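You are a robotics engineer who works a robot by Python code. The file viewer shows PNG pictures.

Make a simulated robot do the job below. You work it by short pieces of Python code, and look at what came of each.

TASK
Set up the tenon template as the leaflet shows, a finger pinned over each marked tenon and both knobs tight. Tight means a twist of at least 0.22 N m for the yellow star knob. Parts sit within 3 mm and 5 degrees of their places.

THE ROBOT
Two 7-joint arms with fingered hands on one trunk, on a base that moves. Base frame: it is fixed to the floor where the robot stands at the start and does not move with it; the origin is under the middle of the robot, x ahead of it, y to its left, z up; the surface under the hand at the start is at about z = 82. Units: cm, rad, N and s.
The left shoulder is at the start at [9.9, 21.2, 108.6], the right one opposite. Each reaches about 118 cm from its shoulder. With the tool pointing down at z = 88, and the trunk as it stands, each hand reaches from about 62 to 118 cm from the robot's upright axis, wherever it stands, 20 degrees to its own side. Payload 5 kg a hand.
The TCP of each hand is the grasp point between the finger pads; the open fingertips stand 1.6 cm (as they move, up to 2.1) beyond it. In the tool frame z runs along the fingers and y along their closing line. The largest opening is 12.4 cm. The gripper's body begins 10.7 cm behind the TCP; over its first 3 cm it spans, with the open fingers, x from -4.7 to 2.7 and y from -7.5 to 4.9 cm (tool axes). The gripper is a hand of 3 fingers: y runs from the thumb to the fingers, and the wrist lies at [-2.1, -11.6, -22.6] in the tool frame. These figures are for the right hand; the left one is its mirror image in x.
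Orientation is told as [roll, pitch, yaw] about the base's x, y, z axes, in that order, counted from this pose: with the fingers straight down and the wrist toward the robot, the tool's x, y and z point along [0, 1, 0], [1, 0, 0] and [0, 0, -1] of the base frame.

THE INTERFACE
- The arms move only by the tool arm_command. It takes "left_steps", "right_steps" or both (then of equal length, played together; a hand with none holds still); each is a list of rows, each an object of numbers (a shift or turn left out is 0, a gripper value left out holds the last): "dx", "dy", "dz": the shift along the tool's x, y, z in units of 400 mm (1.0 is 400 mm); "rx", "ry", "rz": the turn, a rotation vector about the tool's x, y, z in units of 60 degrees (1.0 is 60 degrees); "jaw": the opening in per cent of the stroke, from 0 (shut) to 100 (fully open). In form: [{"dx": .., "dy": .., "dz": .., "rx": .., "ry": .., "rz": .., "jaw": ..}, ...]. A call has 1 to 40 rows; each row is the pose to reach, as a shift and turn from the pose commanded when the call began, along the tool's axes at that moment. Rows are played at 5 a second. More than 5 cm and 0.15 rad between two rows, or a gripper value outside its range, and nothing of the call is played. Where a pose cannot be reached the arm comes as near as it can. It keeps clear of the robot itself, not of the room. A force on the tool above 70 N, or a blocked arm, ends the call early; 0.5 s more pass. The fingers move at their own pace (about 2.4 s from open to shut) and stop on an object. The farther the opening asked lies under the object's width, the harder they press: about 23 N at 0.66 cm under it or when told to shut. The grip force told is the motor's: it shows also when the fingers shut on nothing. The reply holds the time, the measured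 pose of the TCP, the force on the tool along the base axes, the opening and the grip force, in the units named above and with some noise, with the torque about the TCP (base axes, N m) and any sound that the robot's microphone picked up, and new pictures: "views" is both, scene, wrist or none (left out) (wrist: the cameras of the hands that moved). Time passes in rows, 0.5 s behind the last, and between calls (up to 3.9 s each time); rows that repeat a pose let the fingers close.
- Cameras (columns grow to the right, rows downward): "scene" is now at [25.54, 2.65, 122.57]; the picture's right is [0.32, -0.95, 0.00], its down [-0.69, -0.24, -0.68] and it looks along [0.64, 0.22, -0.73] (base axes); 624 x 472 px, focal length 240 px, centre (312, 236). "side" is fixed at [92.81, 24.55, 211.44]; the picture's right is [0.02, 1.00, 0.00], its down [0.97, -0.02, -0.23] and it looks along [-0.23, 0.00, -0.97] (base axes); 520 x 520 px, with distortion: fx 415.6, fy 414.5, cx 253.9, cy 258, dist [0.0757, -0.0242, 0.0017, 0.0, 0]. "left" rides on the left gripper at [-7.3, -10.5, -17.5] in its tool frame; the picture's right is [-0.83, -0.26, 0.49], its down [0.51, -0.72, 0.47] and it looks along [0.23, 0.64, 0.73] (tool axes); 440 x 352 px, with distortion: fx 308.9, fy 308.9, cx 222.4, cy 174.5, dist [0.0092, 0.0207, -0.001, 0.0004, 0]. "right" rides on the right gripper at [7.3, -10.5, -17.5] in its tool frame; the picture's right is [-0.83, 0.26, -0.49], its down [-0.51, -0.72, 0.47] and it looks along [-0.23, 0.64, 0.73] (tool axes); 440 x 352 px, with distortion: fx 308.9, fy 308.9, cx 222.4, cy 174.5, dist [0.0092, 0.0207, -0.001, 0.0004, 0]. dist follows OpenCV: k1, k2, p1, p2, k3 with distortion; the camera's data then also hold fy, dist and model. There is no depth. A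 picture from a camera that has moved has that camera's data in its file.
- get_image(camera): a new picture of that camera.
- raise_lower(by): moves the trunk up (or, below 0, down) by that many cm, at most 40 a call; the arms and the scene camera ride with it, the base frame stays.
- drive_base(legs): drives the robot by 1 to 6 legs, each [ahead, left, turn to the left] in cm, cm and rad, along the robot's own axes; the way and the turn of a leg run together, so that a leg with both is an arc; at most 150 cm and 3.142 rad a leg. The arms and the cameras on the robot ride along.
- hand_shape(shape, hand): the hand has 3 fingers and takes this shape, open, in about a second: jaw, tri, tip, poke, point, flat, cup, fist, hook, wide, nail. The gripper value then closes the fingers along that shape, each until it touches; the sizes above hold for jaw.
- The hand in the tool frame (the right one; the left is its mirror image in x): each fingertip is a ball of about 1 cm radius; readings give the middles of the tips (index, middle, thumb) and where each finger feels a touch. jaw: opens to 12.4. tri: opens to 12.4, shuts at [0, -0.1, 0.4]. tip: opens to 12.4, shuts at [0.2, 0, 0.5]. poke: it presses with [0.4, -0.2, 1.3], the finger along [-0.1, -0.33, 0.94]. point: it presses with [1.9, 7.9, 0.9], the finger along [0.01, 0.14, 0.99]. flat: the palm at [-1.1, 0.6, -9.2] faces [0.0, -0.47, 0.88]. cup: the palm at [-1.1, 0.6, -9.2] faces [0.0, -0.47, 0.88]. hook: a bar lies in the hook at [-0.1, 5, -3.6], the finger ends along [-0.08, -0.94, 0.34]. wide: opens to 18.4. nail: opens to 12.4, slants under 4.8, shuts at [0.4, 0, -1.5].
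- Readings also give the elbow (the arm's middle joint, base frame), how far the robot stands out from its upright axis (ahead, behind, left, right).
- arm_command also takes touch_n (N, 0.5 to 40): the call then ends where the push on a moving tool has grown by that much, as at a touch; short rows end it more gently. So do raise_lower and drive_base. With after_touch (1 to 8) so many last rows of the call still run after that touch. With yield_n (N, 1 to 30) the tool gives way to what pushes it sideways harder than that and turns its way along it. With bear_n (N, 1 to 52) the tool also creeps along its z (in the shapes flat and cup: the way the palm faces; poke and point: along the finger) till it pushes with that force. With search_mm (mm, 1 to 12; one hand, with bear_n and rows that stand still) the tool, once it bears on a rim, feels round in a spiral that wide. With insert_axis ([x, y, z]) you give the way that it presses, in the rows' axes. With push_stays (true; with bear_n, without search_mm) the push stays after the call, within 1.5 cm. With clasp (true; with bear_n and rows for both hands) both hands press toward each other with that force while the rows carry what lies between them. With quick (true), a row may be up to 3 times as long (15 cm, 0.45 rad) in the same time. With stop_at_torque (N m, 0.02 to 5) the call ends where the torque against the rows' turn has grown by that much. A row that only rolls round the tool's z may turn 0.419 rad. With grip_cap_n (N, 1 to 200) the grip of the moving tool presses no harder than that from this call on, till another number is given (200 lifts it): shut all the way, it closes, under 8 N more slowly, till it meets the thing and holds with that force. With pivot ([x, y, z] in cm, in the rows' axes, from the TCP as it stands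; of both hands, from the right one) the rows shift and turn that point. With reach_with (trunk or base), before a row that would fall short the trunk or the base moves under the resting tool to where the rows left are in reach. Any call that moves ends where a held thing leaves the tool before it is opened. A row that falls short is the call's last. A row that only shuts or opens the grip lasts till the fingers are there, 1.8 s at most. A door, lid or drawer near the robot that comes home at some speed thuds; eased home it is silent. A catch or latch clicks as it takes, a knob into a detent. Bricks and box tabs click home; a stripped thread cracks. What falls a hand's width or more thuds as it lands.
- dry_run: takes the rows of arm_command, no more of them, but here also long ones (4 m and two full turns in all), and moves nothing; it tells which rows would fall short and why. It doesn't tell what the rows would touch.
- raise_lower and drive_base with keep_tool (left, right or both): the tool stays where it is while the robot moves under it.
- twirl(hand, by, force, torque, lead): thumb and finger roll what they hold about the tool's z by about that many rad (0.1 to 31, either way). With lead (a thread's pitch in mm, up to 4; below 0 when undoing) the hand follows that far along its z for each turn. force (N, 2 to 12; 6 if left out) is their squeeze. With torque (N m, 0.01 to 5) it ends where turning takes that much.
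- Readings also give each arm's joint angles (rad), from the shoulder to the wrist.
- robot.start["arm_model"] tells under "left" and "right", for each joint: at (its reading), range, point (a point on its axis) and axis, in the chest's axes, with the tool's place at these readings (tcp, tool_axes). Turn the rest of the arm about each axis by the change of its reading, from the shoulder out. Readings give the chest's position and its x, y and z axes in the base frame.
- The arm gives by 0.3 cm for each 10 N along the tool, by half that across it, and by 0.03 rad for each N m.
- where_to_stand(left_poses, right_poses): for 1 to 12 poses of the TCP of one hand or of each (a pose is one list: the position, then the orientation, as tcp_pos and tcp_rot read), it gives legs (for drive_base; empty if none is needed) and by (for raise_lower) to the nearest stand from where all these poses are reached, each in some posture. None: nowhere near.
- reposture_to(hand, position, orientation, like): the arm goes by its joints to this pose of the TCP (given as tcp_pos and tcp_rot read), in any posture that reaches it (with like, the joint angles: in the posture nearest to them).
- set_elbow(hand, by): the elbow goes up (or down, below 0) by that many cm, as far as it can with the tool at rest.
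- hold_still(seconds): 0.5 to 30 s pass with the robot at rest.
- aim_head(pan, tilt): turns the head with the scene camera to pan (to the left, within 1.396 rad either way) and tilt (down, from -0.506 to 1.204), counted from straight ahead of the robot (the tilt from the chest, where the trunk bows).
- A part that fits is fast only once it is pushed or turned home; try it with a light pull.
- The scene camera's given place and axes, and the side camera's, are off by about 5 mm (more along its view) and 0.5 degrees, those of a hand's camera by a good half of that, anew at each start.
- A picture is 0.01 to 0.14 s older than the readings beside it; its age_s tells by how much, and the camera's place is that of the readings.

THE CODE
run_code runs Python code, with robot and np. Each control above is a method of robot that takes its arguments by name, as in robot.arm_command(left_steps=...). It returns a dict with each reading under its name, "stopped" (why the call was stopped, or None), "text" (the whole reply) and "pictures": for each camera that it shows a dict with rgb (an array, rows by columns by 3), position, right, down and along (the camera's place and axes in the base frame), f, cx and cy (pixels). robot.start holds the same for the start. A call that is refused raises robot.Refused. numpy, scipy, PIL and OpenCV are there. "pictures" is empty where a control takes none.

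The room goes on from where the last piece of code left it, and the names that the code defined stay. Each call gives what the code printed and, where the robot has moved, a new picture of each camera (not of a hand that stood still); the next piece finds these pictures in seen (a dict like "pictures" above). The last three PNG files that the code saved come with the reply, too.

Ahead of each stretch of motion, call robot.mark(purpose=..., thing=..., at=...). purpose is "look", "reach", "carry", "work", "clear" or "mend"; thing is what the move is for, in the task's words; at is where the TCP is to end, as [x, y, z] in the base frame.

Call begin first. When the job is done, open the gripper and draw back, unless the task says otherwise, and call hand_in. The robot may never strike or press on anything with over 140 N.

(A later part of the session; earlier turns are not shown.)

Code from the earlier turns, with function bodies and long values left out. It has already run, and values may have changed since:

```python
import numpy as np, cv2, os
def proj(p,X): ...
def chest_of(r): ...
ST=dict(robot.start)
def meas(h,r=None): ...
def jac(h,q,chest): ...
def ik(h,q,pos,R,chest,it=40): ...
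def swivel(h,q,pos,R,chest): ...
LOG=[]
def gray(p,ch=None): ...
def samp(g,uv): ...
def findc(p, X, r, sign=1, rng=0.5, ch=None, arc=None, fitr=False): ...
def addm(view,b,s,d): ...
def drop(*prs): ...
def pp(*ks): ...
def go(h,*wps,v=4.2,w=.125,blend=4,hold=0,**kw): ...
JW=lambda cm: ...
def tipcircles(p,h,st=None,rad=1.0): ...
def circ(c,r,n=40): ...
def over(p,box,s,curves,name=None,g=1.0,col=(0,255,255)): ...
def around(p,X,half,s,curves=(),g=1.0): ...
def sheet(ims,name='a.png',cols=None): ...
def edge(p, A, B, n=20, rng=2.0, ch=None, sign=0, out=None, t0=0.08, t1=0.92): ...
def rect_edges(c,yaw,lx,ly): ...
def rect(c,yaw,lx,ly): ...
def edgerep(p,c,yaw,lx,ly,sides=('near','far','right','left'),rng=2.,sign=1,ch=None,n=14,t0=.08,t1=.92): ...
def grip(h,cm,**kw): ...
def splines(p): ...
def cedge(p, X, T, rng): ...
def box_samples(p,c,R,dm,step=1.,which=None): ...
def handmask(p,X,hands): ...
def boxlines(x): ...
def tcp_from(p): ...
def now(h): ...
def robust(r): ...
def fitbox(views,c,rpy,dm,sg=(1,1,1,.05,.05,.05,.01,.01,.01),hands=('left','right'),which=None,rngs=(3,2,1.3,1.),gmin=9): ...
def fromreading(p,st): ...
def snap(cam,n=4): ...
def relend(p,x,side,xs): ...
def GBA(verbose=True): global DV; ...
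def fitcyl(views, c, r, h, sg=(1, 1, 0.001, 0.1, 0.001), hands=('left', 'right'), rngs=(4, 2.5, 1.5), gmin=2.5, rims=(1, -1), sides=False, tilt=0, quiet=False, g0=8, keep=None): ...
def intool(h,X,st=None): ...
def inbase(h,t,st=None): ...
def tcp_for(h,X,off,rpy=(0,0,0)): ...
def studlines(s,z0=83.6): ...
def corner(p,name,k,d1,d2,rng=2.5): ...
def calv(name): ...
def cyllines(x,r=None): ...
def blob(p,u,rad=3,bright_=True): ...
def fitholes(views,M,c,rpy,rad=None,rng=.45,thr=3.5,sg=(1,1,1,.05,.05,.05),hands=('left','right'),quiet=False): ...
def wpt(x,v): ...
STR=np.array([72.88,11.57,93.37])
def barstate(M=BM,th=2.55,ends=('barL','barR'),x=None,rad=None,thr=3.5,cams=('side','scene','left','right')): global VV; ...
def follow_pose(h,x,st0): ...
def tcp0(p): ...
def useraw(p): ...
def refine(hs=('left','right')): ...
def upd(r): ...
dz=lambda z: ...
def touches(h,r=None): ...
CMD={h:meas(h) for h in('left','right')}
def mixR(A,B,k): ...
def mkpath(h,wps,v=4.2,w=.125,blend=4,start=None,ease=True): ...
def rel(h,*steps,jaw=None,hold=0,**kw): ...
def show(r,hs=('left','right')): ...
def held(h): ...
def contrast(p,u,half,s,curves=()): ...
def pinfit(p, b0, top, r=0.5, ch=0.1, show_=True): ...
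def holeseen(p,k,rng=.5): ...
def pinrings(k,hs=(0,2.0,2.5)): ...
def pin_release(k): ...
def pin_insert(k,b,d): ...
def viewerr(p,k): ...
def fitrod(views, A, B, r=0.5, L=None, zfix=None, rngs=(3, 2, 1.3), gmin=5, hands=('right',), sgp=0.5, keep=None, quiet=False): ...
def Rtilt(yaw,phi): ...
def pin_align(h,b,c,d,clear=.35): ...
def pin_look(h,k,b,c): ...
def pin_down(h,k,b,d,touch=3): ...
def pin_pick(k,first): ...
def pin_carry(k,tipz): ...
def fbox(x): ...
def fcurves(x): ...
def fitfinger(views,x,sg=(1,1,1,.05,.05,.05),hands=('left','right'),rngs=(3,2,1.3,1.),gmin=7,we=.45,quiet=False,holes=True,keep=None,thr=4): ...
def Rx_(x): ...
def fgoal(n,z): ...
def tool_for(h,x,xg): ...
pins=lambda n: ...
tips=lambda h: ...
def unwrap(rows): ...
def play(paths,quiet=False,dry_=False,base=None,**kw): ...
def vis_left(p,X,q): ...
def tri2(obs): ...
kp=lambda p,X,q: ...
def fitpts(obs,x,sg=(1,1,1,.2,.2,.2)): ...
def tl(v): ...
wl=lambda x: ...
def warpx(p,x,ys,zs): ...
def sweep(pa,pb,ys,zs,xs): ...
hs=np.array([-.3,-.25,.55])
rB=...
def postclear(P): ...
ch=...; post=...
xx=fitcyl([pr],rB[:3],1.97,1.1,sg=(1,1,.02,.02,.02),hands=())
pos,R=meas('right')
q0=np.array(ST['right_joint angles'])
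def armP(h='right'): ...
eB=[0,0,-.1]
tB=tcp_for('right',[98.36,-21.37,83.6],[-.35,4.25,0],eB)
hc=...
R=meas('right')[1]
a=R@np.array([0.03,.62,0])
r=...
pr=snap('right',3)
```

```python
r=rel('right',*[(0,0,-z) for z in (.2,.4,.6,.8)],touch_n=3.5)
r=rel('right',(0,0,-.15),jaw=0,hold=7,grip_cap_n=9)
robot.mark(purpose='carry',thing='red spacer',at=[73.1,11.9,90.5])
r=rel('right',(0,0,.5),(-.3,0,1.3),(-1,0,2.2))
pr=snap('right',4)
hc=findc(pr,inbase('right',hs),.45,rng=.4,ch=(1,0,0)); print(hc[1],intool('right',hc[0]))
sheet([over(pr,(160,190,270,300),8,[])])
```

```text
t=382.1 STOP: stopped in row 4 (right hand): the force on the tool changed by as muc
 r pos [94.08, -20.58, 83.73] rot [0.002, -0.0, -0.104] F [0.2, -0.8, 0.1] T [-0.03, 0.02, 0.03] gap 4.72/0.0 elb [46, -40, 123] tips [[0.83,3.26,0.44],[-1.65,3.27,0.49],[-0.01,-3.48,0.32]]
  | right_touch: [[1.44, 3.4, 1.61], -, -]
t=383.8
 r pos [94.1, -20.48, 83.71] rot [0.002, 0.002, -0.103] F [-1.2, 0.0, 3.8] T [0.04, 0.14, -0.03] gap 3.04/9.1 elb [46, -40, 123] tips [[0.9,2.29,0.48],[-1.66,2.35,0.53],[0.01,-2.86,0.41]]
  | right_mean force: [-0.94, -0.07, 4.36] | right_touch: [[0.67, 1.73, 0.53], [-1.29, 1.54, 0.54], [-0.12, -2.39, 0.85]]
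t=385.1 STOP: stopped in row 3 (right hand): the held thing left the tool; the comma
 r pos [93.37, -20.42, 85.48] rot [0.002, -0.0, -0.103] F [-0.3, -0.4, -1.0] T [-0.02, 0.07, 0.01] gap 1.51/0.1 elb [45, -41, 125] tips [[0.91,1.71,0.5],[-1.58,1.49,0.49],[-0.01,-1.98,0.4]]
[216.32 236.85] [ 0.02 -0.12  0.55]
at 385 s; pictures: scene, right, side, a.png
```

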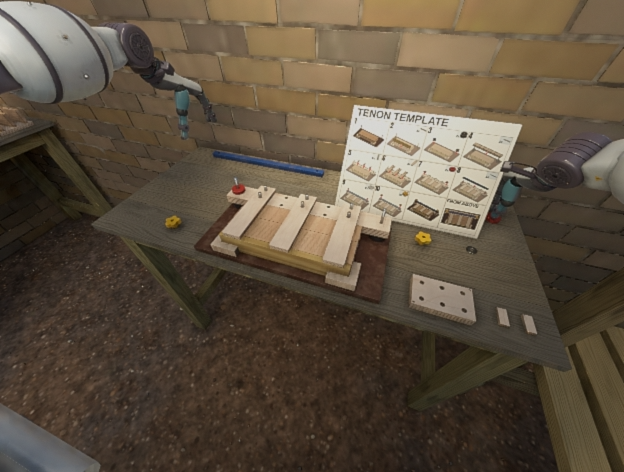

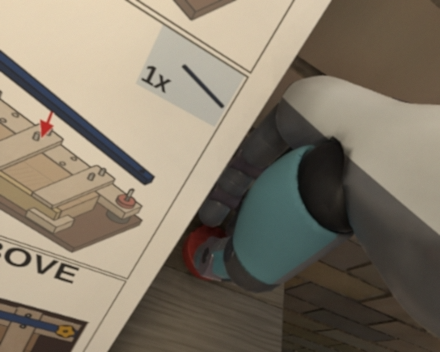

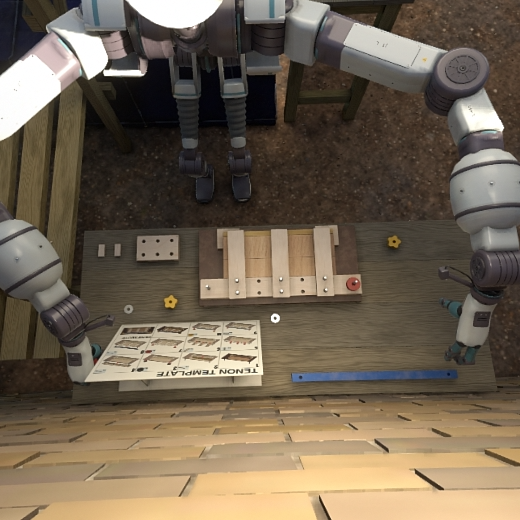

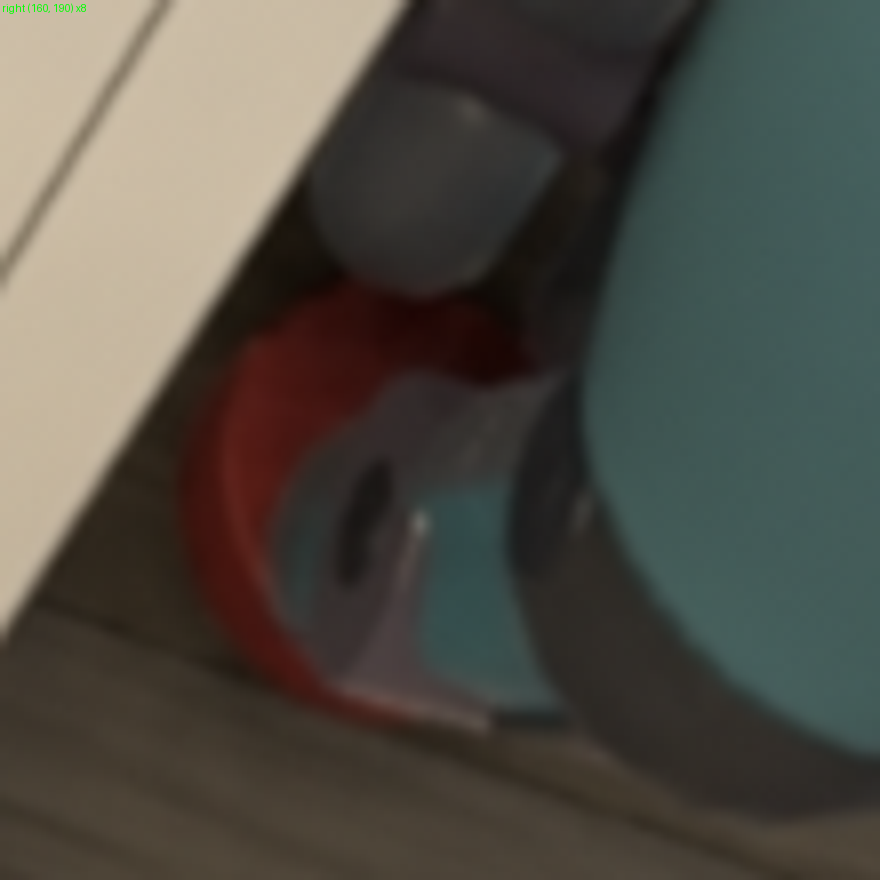

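```python
last=None
for r_ in LOG:
    for h in('left','right'):
        if r_.get(h+'_shape')=='nail' and h+'_fingertips' in r_:
            key=(h,str(r_[h+'_fingertips']),round(r_[h+'_tcp_pos'][2],1))
            if key!=last: print(r_['clock'],h,r_[h+'_tcp_pos'],r_[h+'_tcp_rot'],r_[h+'_finger_gap'],r_[h+'_grip_force'],r_[h+'_fingertips'],[None if t is None else t.tolist() for t in touches(h,r_)],np.round(r_[h+'_contact_force'],1))
            last=key
xx=fitcyl([pr],[93.6,-20.9,83.0],1.97,1.1,sg=(1,1,.05,.01,.01),hands=(),rngs=(8,5,3,2),keep=lambda p,X:(proj(p,X)[:,0]<192)|(proj(p,X)[:,1]<231)); print(intool('right',xx[:3]))
sheet([over(pr,(160,190,270,300),8,[circ(xx[:3],1.97),circ(xx[:3]-[0,0,1.1],1.97)])])
```

```text
169.0 right [68.38, 46.82, 96.01] [-0.439, 0.0, 0.573] 11.34 0.1 [[-0.04, 6.17, 0.61], [-1.31, -0.5, -5.76], [0.05, -6.73, 0.41]] [None, None, None] [ 0.1  0.  -0.6]
172.2 right [69.29, 45.33, 92.04] [-0.439, 0.0, 0.573] 2.32 0.1 [[0.46, 2.03, -1.45], [-1.34, -0.48, -5.77], [0.27, -2.27, -1.65]] [None, None, None] [-0.6 -0.6 -0.1]
174.0 right [71.56, 42.05, 91.95] [-0.001, -0.002, 0.46] 2.07 0.1 [[0.46, 2.03, -1.45], [-1.34, -0.48, -5.77], [0.3, -2.14, -1.63]] [None, None, None] [-0.1 -0.3 -0.2]
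175.5 right [71.48, 42.28, 89.31] [-0.001, -0.002, 0.46] 2.07 0.1 [[0.46, 2.03, -1.45], [-1.34, -0.48, -5.77], [0.3, -2.14, -1.63]] [None, None, None] [ 0.2 -0.5 -0.2]
177.0 right [71.44, 42.13, 88.53] [-0.001, -0.002, 0.46] 2.07 0.1 [[0.46, 2.03, -1.45], [-1.34, -0.48, -5.77], [0.3, -2.14, -1.63]] [None, None, None] [ 0.1  0.2 -0.6]
179.0 right [71.45, 42.23, 88.35] [0.002, -0.006, 0.459] 1.97 0.0 [[0.51, 2.01, -1.37], [-1.34, -0.48, -5.77], [0.3, -2.14, -1.63]] [[1.04, 1.37, -0.42], None, None] [1.  0.9 5. ]
181.4 right [71.48, 42.02, 88.2] [0.002, -0.004, 0.461] 0.51 5.0 [[0.55, 0.98, -1.55], [-1.33, -0.38, -6.84], [0.33, -1.44, -1.69]] [[0.61, 0.64, -0.77], None, [0.4, -0.58, -1.31]] [0.  0.9 3. ]
182.2 right [71.46, 42.05, 89.44] [0.0, -0.002, 0.461] 0.44 5.7 [[0.55, 0.98, -1.55], [-1.33, -0.38, -6.84], [0.26, -1.45, -1.64]] [[0.12, 0.22, -0.78], None, [0.26, -0.57, -1.09]] [-0.4  0.6 -1.1]
183.1 right [71.49, 42.06, 89.45] [0.0, -0.002, 0.461] 0.44 5.0 [[0.55, 0.98, -1.55], [-1.33, -0.38, -6.84], [0.26, -1.45, -1.64]] [[0.14, 0.17, -0.87], None, [0.33, -0.56, -1.08]] [ 0.4  0.  -0.1]
188.9 right [63.83, 33.7, 90.9] [0.959, 0.0, 0.001] 0.38 5.0 [[0.55, 0.98, -1.55], [-1.29, -0.45, -6.87], [0.26, -1.45, -1.64]] [[0.2, 0.18, -0.76], None, [0.29, -0.76, -1.03]] [ 0.  -0.4 -0.9]
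192.2 right [63.82, 33.73, 90.91] [0.959, 0.0, 0.001] 0.37 4.9 [[0.59, 0.88, -1.42], [-1.29, -0.45, -6.87], [0.28, -1.49, -1.7]] [[0.21, 0.23, -0.81], None, [0.33, -0.71, -1.17]] [0.  0.1 0.5]
193.9 right [63.83, 33.7, 90.9] [0.959, 0.0, 0.001] 2.51 0.0 [[0.44, 2.11, -1.48], [-1.32, -0.42, -5.73], [0.31, -2.27, -1.72]] [None, None, None] [ 0.3 -0.8 -0.6]
198.3 right [60.91, -4.06, 96.73] [0.003, 0.004, 0.549] 2.51 0.0 [[0.44, 2.11, -1.48], [-1.32, -0.42, -5.73], [0.31, -2.27, -1.72]] [None, None, None] [ 0.4 -0.5  0.2]
cyl [ 93.62 -20.74  83.  ] r 1.970 h 1.10 tilt [0.0, -0.0] [(21, 1.08)]
[-0.3   0.28  2.47]
at 385 s; pictures: a.png
```

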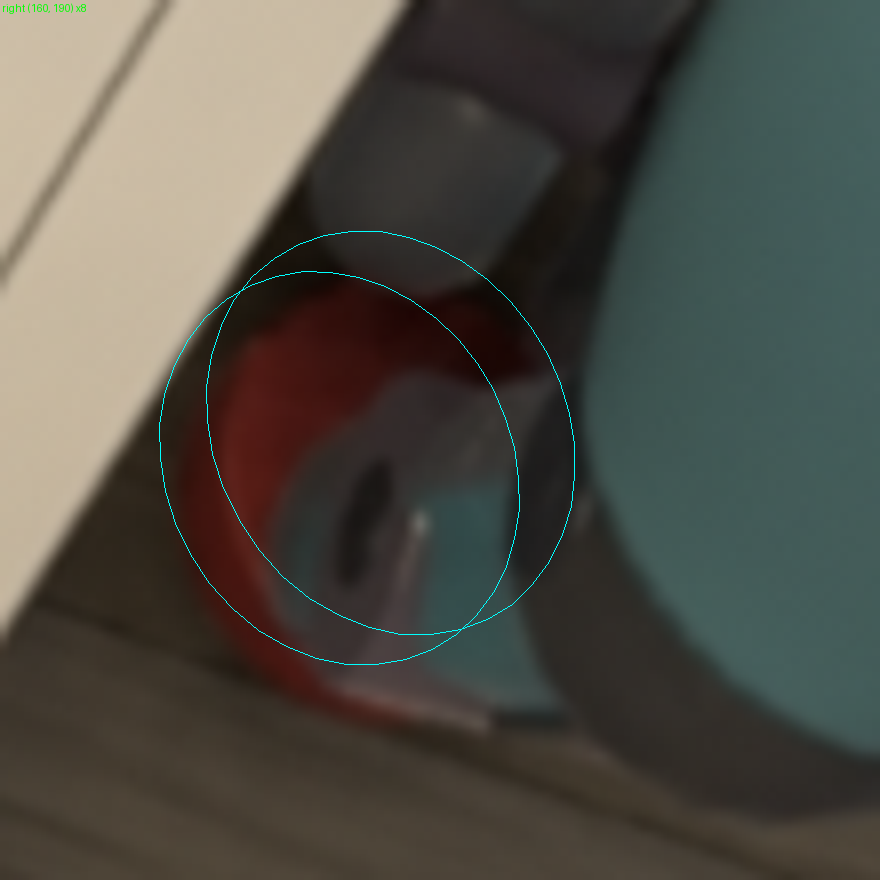

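```python
robot.mark(purpose='mend',thing='red spacer',at=[93.0,-21.3,81.7])
r=upd(robot.hand_shape(shape='nail',hand='right')); show(r,('right',))
r=grip('right',4.7)
pr=snap('right',4)
hc=findc(pr,[93.1,-21.0,83.0],.45,rng=.8,ch=(1,0,0)); print(hc[0],hc[2],intool('right',hc[0]))
xx=fitcyl([pr],hc[0],1.97,1.1,sg=(1,1,.05,.01,.01),hands=(),rngs=(4,3,2)); print(intool('right',xx[:3]))
sheet([over(pr,(140,170,290,320),6,[circ(xx[:3],1.97),circ(xx[:3]-[0,0,1.1],1.97),circ(hc[0],.45)]+tips('right'))])
```

```text
t=386.3
 r pos [93.37, -20.43, 85.49] rot [0.002, -0.0, -0.103] F [-1.0, -0.5, 0.3] T [0.01, 0.0, -0.04] gap 11.59/0.1 elb [45, -41, 124] tips [[0.1,6.72,0.39],[-1.27,-0.51,-5.49],[0.11,-6.98,0.32]]
t=389.2
 r pos [93.37, -20.44, 85.49] rot [0.002, -0.0, -0.103] F [-0.8, 1.1, 0.4] T [-0.01, 0.0, -0.02] gap 4.82/0.2 elb [45, -41, 124] tips [[0.29,3.37,-1.5],[-1.25,-0.44,-5.63],[0.36,-3.39,-1.6]]
  | right_mean force: [-0.03, 0.01, 0.12]
[ 93.19 -21.05  83.  ] 2.477338062847147 [-0.63 -0.11  2.48]
cyl [ 93.16 -21.08  83.02] r 1.979 h 1.10 tilt [-0.0, -0.0] [(61, 0.35)]
[-0.67 -0.15  2.46]
at 389 s; pictures: scene, right, side, a.png
```

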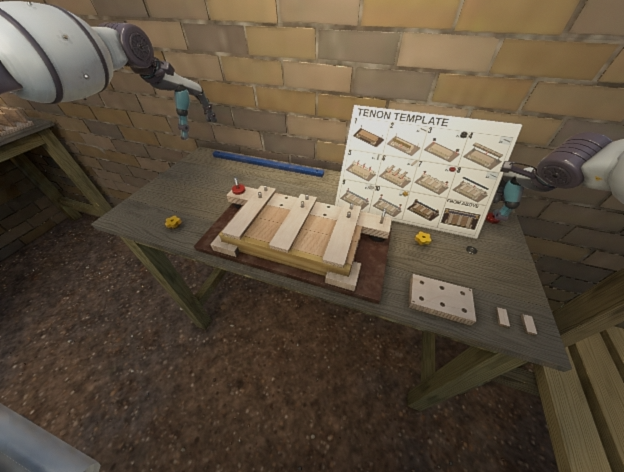

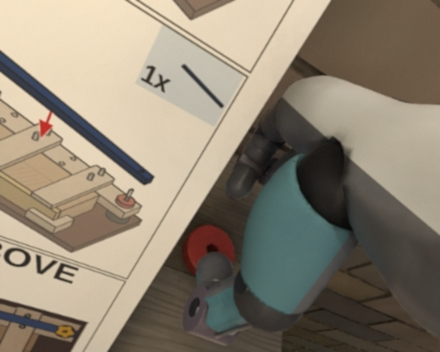

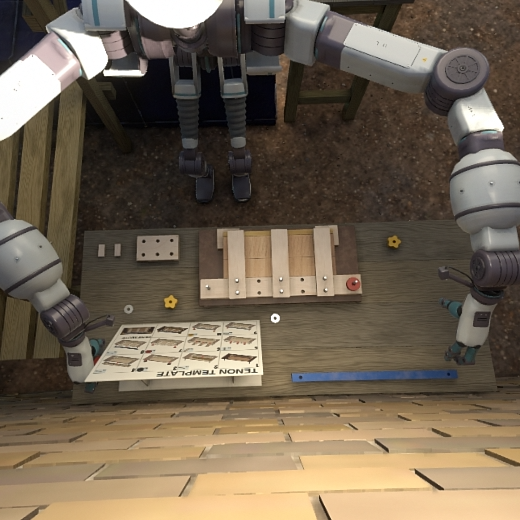

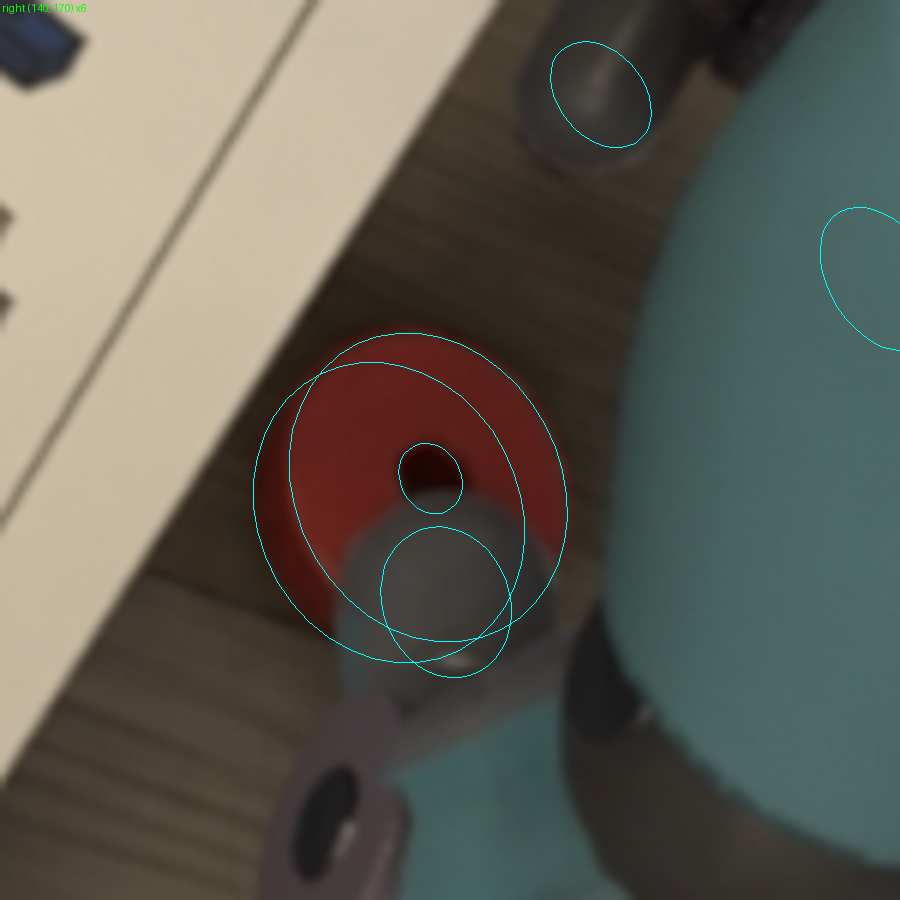

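```python
R=meas('right')[1]; a=np.r_[R@np.array([-1.03,-.03,0]),0,0,-.06]
r=rel('right',*[a*k+[0,0,-z,0,0,0] for k,z in ((.5,.5),(.9,1.2),(1,1.9),(1,2.5),(1,3.0),(1,3.35),(1,3.6),(1,3.8),(1,4.0),(1,4.2))],touch_n=3)
print(postclear(armP()))
pr=snap('right',3)
if meas('right')[0][2]<82.0:
    r=rel('right',(0,0,0),jaw=0,hold=7,grip_cap_n=7,bear_n=3)
    pr2=snap('right',3)
    sheet([over(q,(150,150,300,320),6,[]) for q in(pr,pr2)])
else: sheet([over(pr,(150,150,300,320),6,[])])
```

```text
t=392.2 STOP: stopped in row 10 (right hand): the force on the tool changed by as mu
 r pos [93.17, -21.48, 81.64] rot [0.002, -0.001, -0.157] F [1.0, 0.5, 1.4] T [0.02, 0.0, 0.0] gap 4.62/0.2 elb [46, -40, 122] tips [[0.29,3.37,-1.5],[-1.25,-0.44,-5.63],[0.23,-3.41,-1.64]]
  | right_touch: [[0.77, 2.88, -0.36], -, -]
1.635139546012505
t=394.5
 r pos [93.13, -21.48, 81.6] rot [0.004, -0.001, -0.158] F [0.4, -1.0, 3.4] T [0.01, -0.09, -0.01] gap 3.42/6.6 elb [46, -41, 122] tips [[0.38,2.67,-1.51],[-1.29,-0.32,-6.99],[0.32,-2.8,-1.69]]
  | right_mean force: [0.19, -0.47, 2.59] | right_touch: [[0.58, 2.0, -1.27], -, [0.25, -2.0, -1.62]]
at 395 s; pictures: scene, right, side, a.png
```

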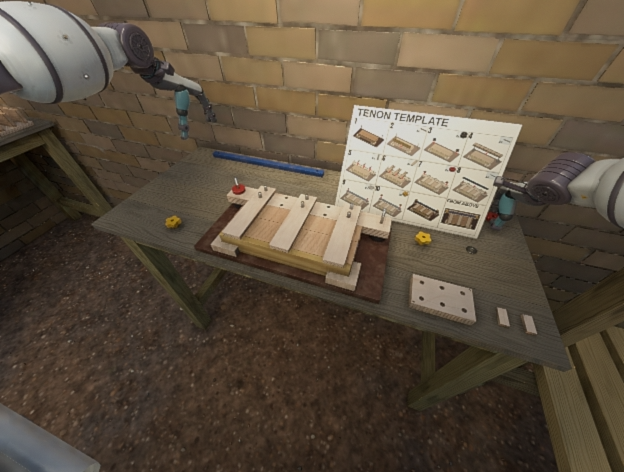

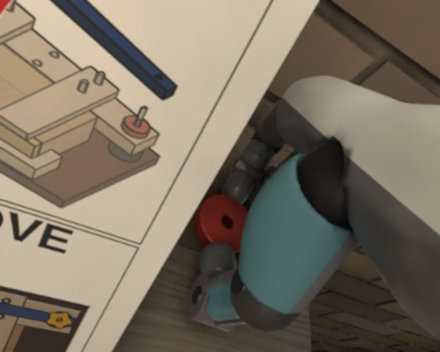

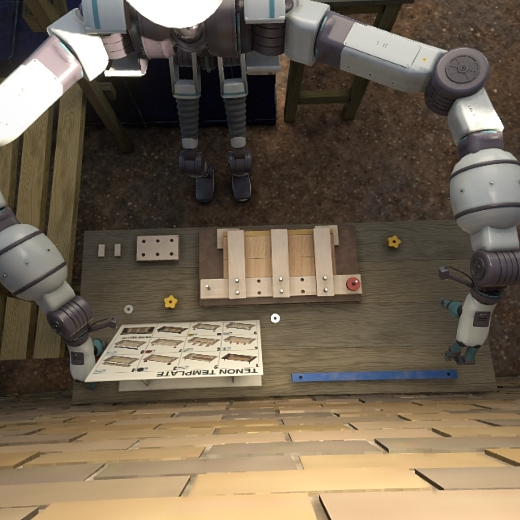

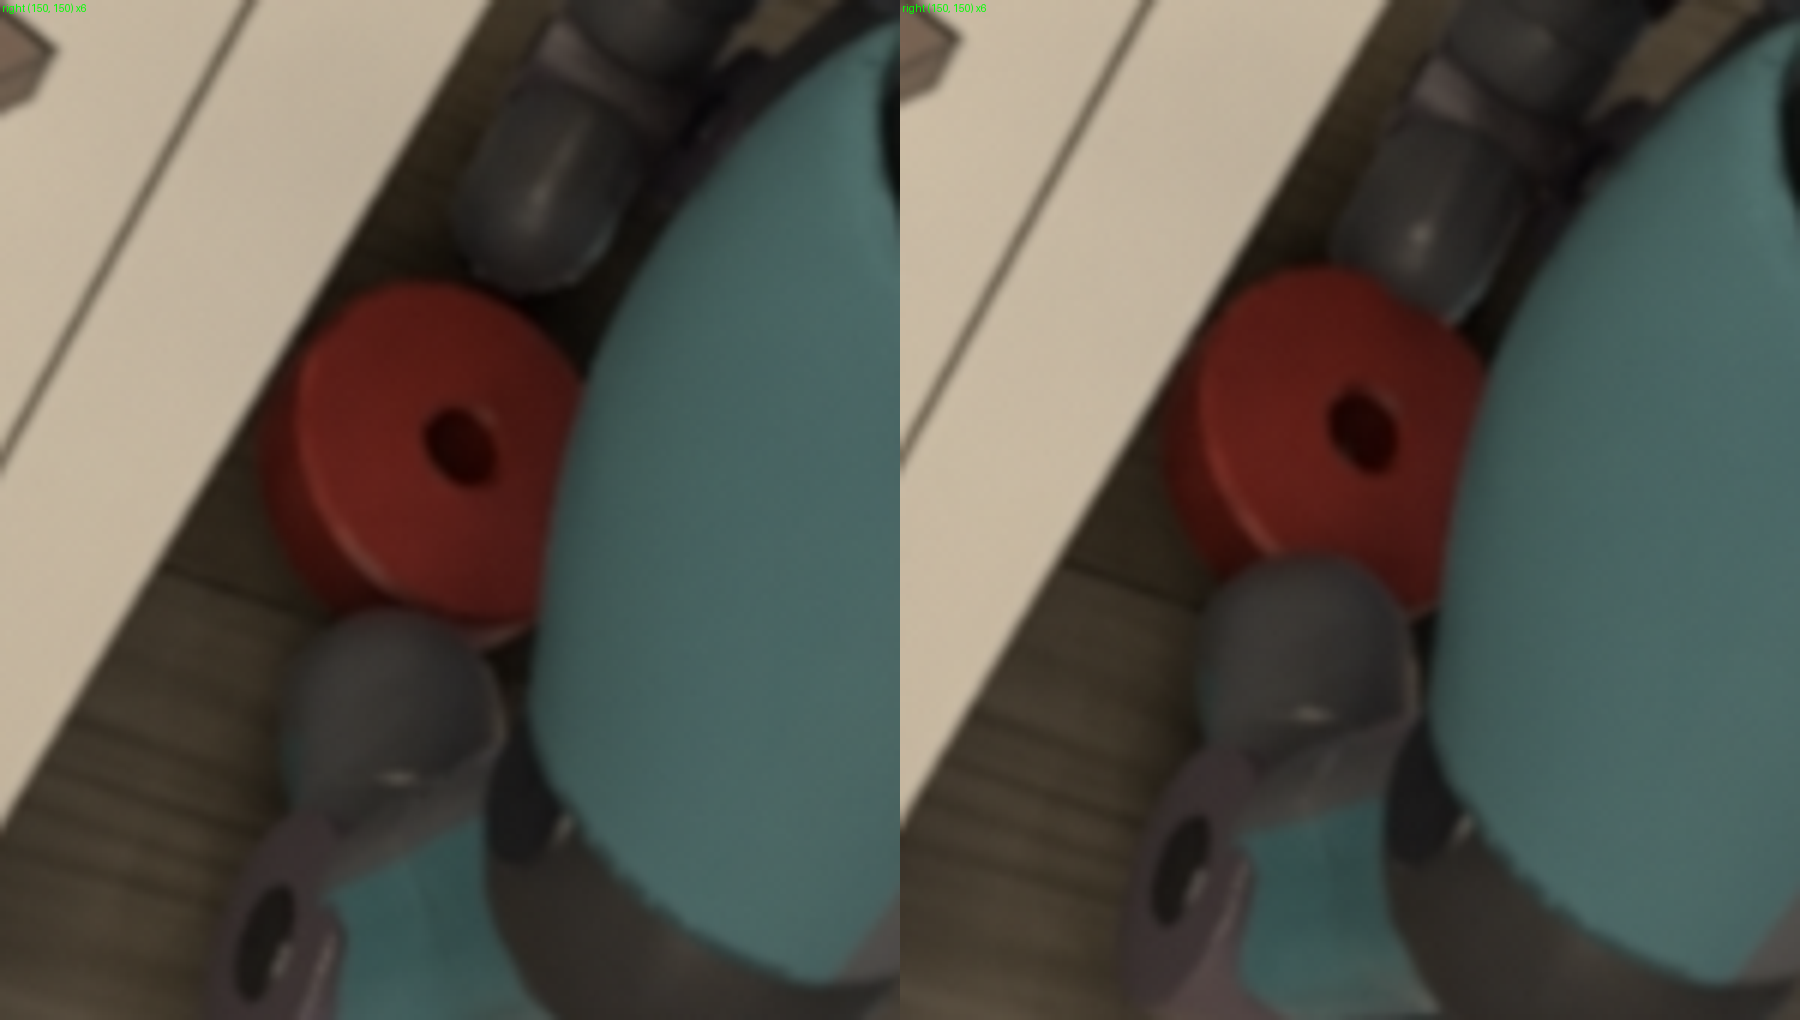

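```python
robot.mark(purpose='carry',thing='red spacer',at=[72.9,11.3,88.6])
r=rel('right',(0,0,.4),(0,0,1.0),(-.3,0,1.7),(-.6,0,2.2),hold=1)
pr=snap('right',4)
hc=findc(pr,inbase('right',[.4,0,-1.6]),.45,rng=.5,ch=(1,0,0)); print(hc[1],intool('right',hc[0]))
sheet([over(q,(150,150,300,320),6,[]) for q in(pr2,pr)])
```

```text
t=395.7
 r pos [92.63, -21.36, 83.52] rot [0.002, -0.001, -0.157] F [0.2, -0.6, 0.3] T [0.02, -0.01, 0.0] gap 3.35/7.2 elb [45, -41, 123] tips [[0.38,2.67,-1.51],[-1.29,-0.32,-6.99],[0.32,-2.8,-1.69]]
  | right_touch: [[0.47, 1.98, -1.55], -, [0.19, -2.05, -1.59]]
[226.4  221.72] [ 0.49 -0.05 -1.6 ]
at 396 s; pictures: scene, right, side, a.png
```

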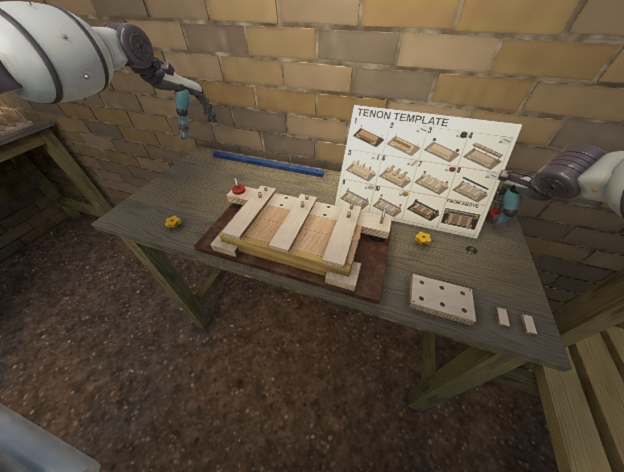

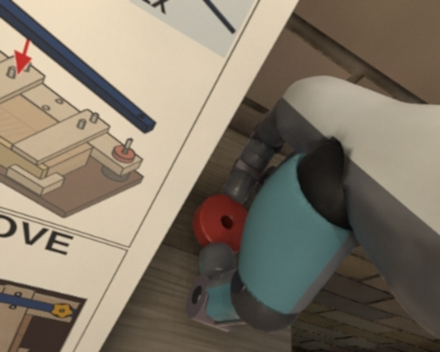

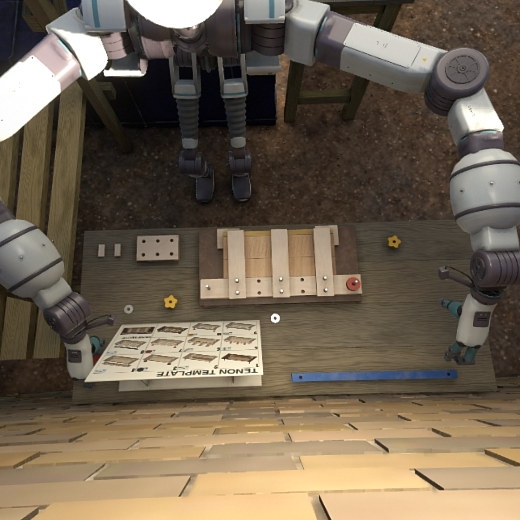

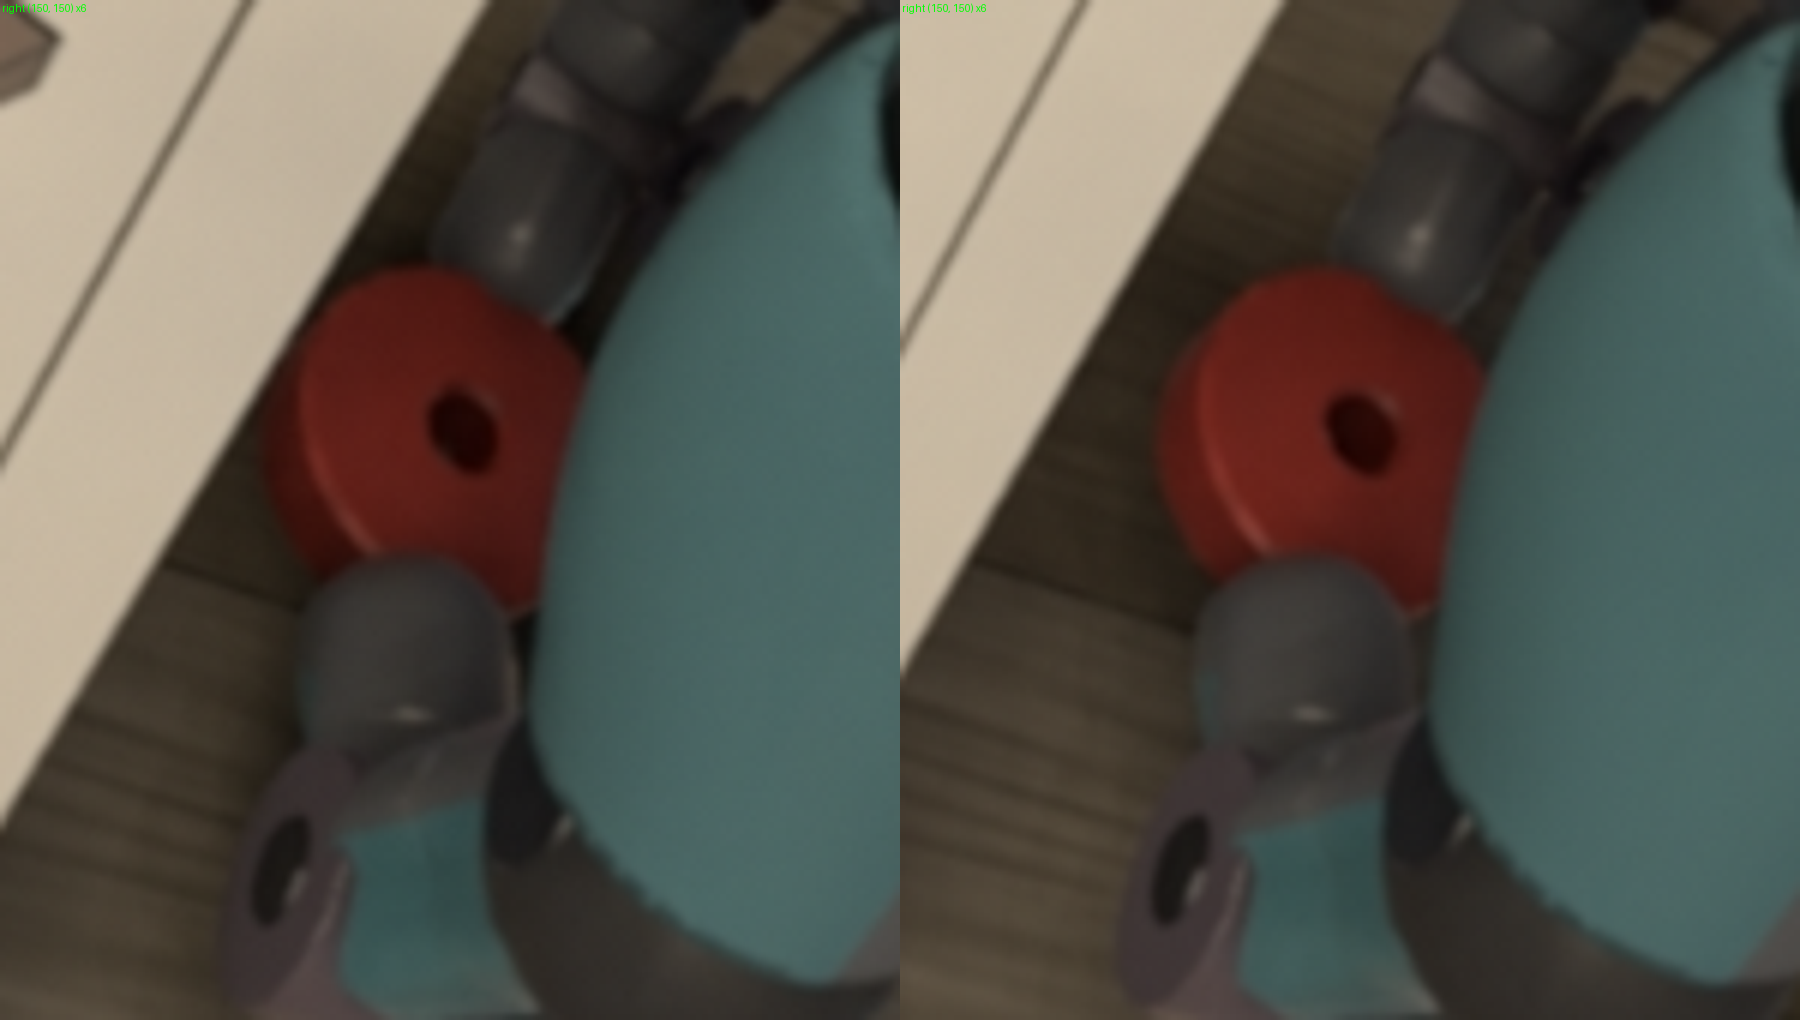

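```python
hs2=np.array([.45,-.03,-1.6]); eS=[0,0,0]
tS=tcp_for('right',STR+[0,0,2.4],hs2,eS); print(tS)
p0=CMD['right'][0]
wp=[([78,-21.2,88],[0,0,-.157]),([73.5,-9,94.5],[0,0,-.1]),([tS[0],tS[1]-1.5,95.6],eS),(tS,eS)]
dr=go('right',*wp,dry_=True,v=3.0,w=.1,blend=4); print(dr,len(mkpath('right',wp,3,.1,4)))
q=np.array(ST['right_joint angles']); m=99
for pos_,R_,_ in mkpath('right',wp,3,.1,4):
    q,e,P2=ik('right',q,pos_,R_,chest_of(ST)); m=min(m,postclear(P2))
print('post',m)
if dr.startswith('every') and m>1:
    r=go('right',*wp,v=3.0,w=.1,blend=4,hold=1)
    pr=snap('right',6); pc=snap('scene',5); ps=snap('side',4)
    hc=findc(pr,inbase('right',hs2),.45,rng=.4,ch=(1,-1,0)); print(hc[1],intool('right',hc[0]))
    st_=fitcyl([pr],STR,.4,4.65,sg=(.5,.5,.01,.001,.001),hands=(),sides=True,rngs=(4,2.5,1.5),rims=(-1,),keep=lambda p,X:proj(p,X)[:,0]<198); print(st_[:3]-STR,'d',st_[:3]-hc[0])
    cv=[circ(hc[0],.45),circ(st_[:3],.4),circ(st_[:3]-[0,0,4.65],.4),circ(hc[0],2)]
    sheet([contrast(pr,[212,235],45,10),contrast(pr,[212,235],45,10,cv)],'b.png')
    sheet([around(pc,STR,(22,22),18,[circ(STR,.4),circ(hc[0],2)]),over(pr,(0,0,440,352),2,[])])
```

```text
[72.91 11.12 94.17]
every row is in reach 19
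post 1.483787712305796
t=400.0
 r pos [73.19, 11.37, 94.13] rot [-0.001, 0.0, -0.004] F [-1.5, 0.4, 0.4] T [-0.02, -0.01, 0.04] gap 3.35/7.1 elb [50, -31, 131] tips [[0.38,2.67,-1.51],[-1.29,-0.32,-6.99],[0.32,-2.8,-1.69]]
  | right_touch: [[0.51, 1.95, -1.51], -, [0.22, -2.03, -1.5]]
[226.14 221.68] [ 0.51 -0.06 -1.6 ]
cyl [72.73 11.66 93.37] r 0.400 h 4.65 tilt [0.0, -0.0] [(33, 0.14)]
[-0.15  0.09 -0.  ] d [-0.41 -0.23 -2.36]
at 400 s; pictures: scene, right, side, b.png, a.png
```

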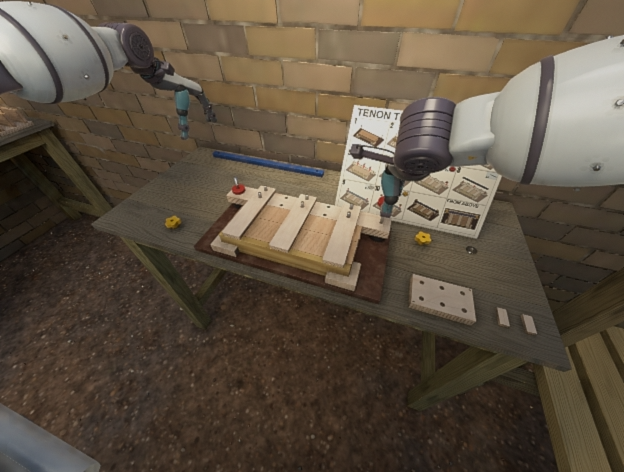

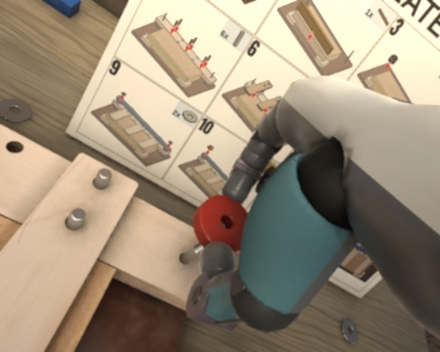

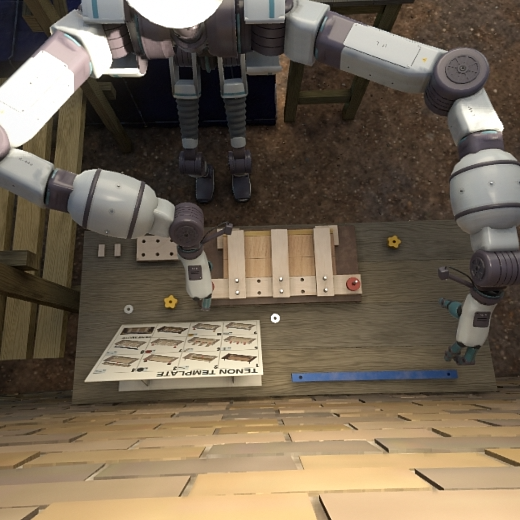

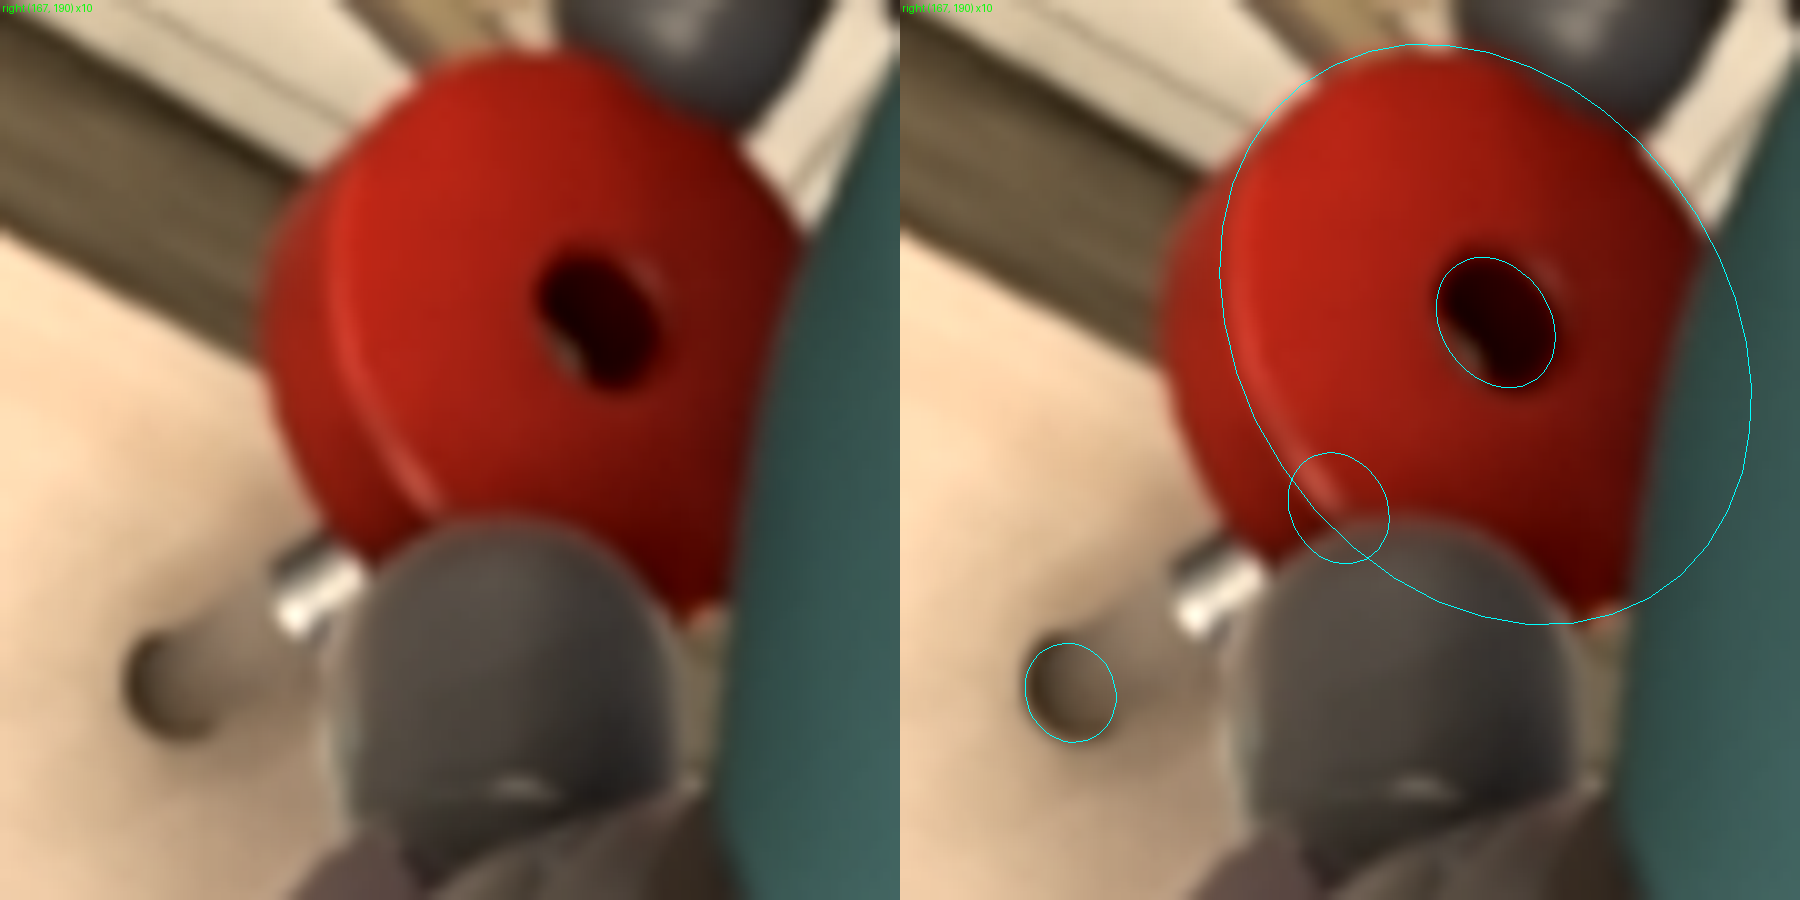

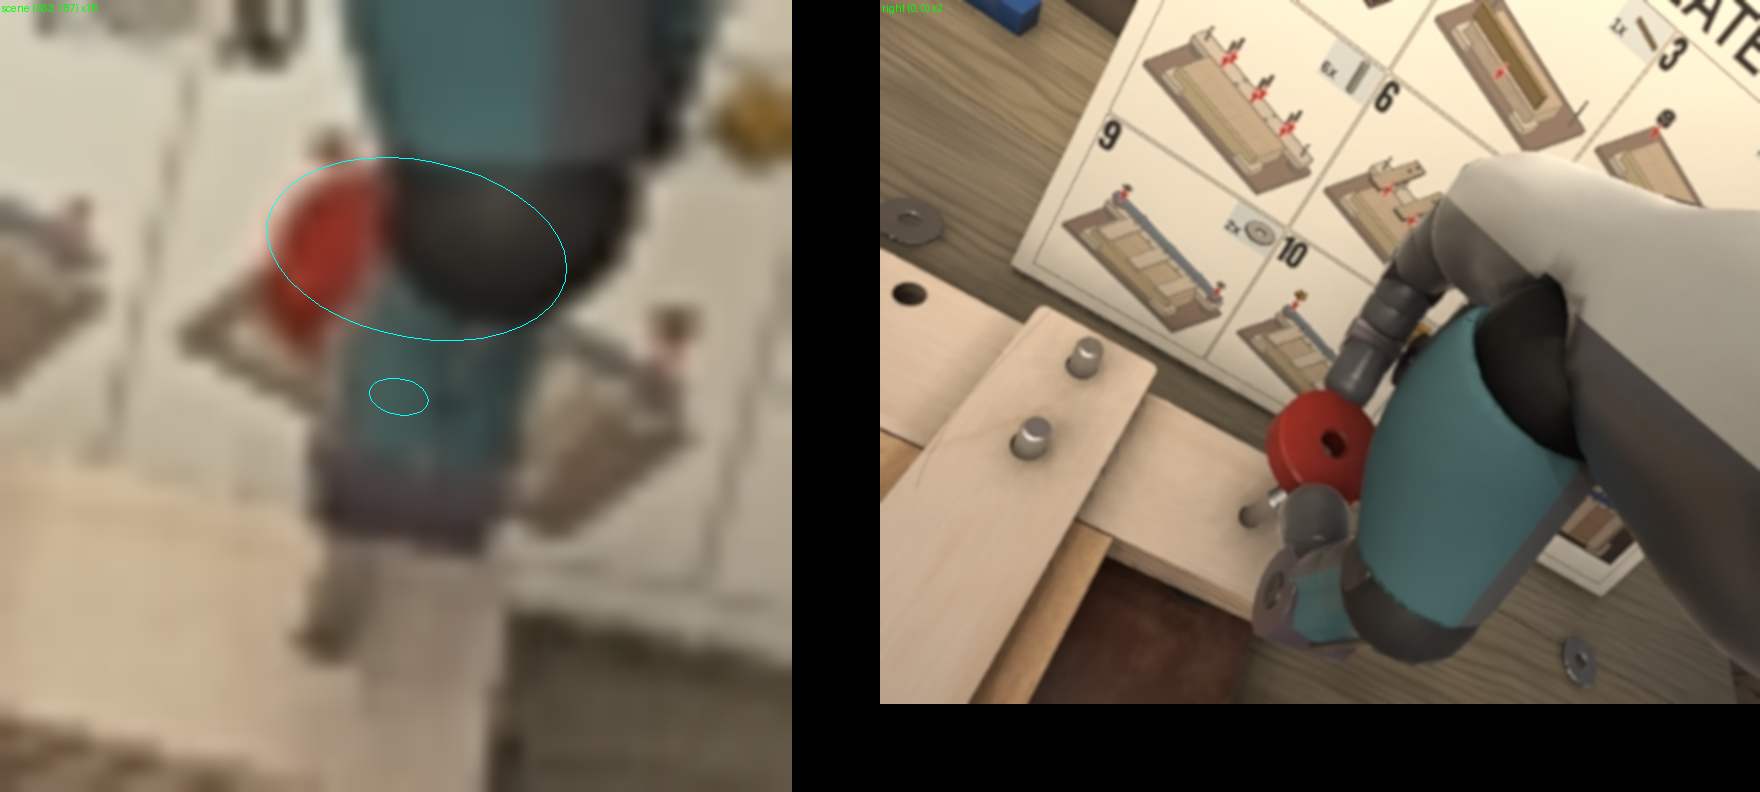

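```python
robot.mark(purpose='work',thing='red spacer',at=[72.8,11.1,88.6])
a=np.array([-.33,-.22,0])
r=rel('right',a*.6+[0,0,-.3],a+[0,0,-.65],a+[0,0,-.85],hold=1)
def studfit(p,S,zb=88.72,umax=198):
    return fitcyl([p],S,.4,93.37-zb,sg=(.5,.5,.01,.001,.001),hands=(),sides=True,rngs=(4,2.5,1.5),rims=(-1,),keep=lambda p,X:proj(p,X)[:,0]<umax)[:3]
pr=snap('right',6)
hc=findc(pr,inbase('right',hs2),.45,rng=.4,ch=(1,-1,0)); st_=studfit(pr,STR+[-.1,.05,0]); print(hc[1],st_-STR,'d',st_+[.07,-.03,0]-hc[0])
cv=[circ(hc[0],.45),circ(st_,.4),circ(st_-[0,0,4.65],.4),circ(hc[0],2)]
sheet([contrast(pr,[212,235],45,10),contrast(pr,[212,235],45,10,cv)],'b.png')
```

```text
t=401.0
 r pos [72.81, 11.04, 93.24] rot [-0.0, 0.0, -0.001] F [-0.2, -0.2, 0.3] T [0.0, -0.02, 0.01] gap 3.35/7.4 elb [50, -31, 131] tips [[0.38,2.67,-1.51],[-1.29,-0.32,-6.99],[0.32,-2.8,-1.69]]
  | right_touch: [[0.49, 2.02, -1.49], -, [0.25, -2.03, -1.55]]
cyl [72.74 11.69 93.37] r 0.400 h 4.65 tilt [0.0, -0.0] [(30, 0.15)]
[226.11 221.69] [-0.14  0.12 -0.  ] d [ 0.06  0.11 -1.47]
at 401 s; pictures: scene, right, side, b.png
```

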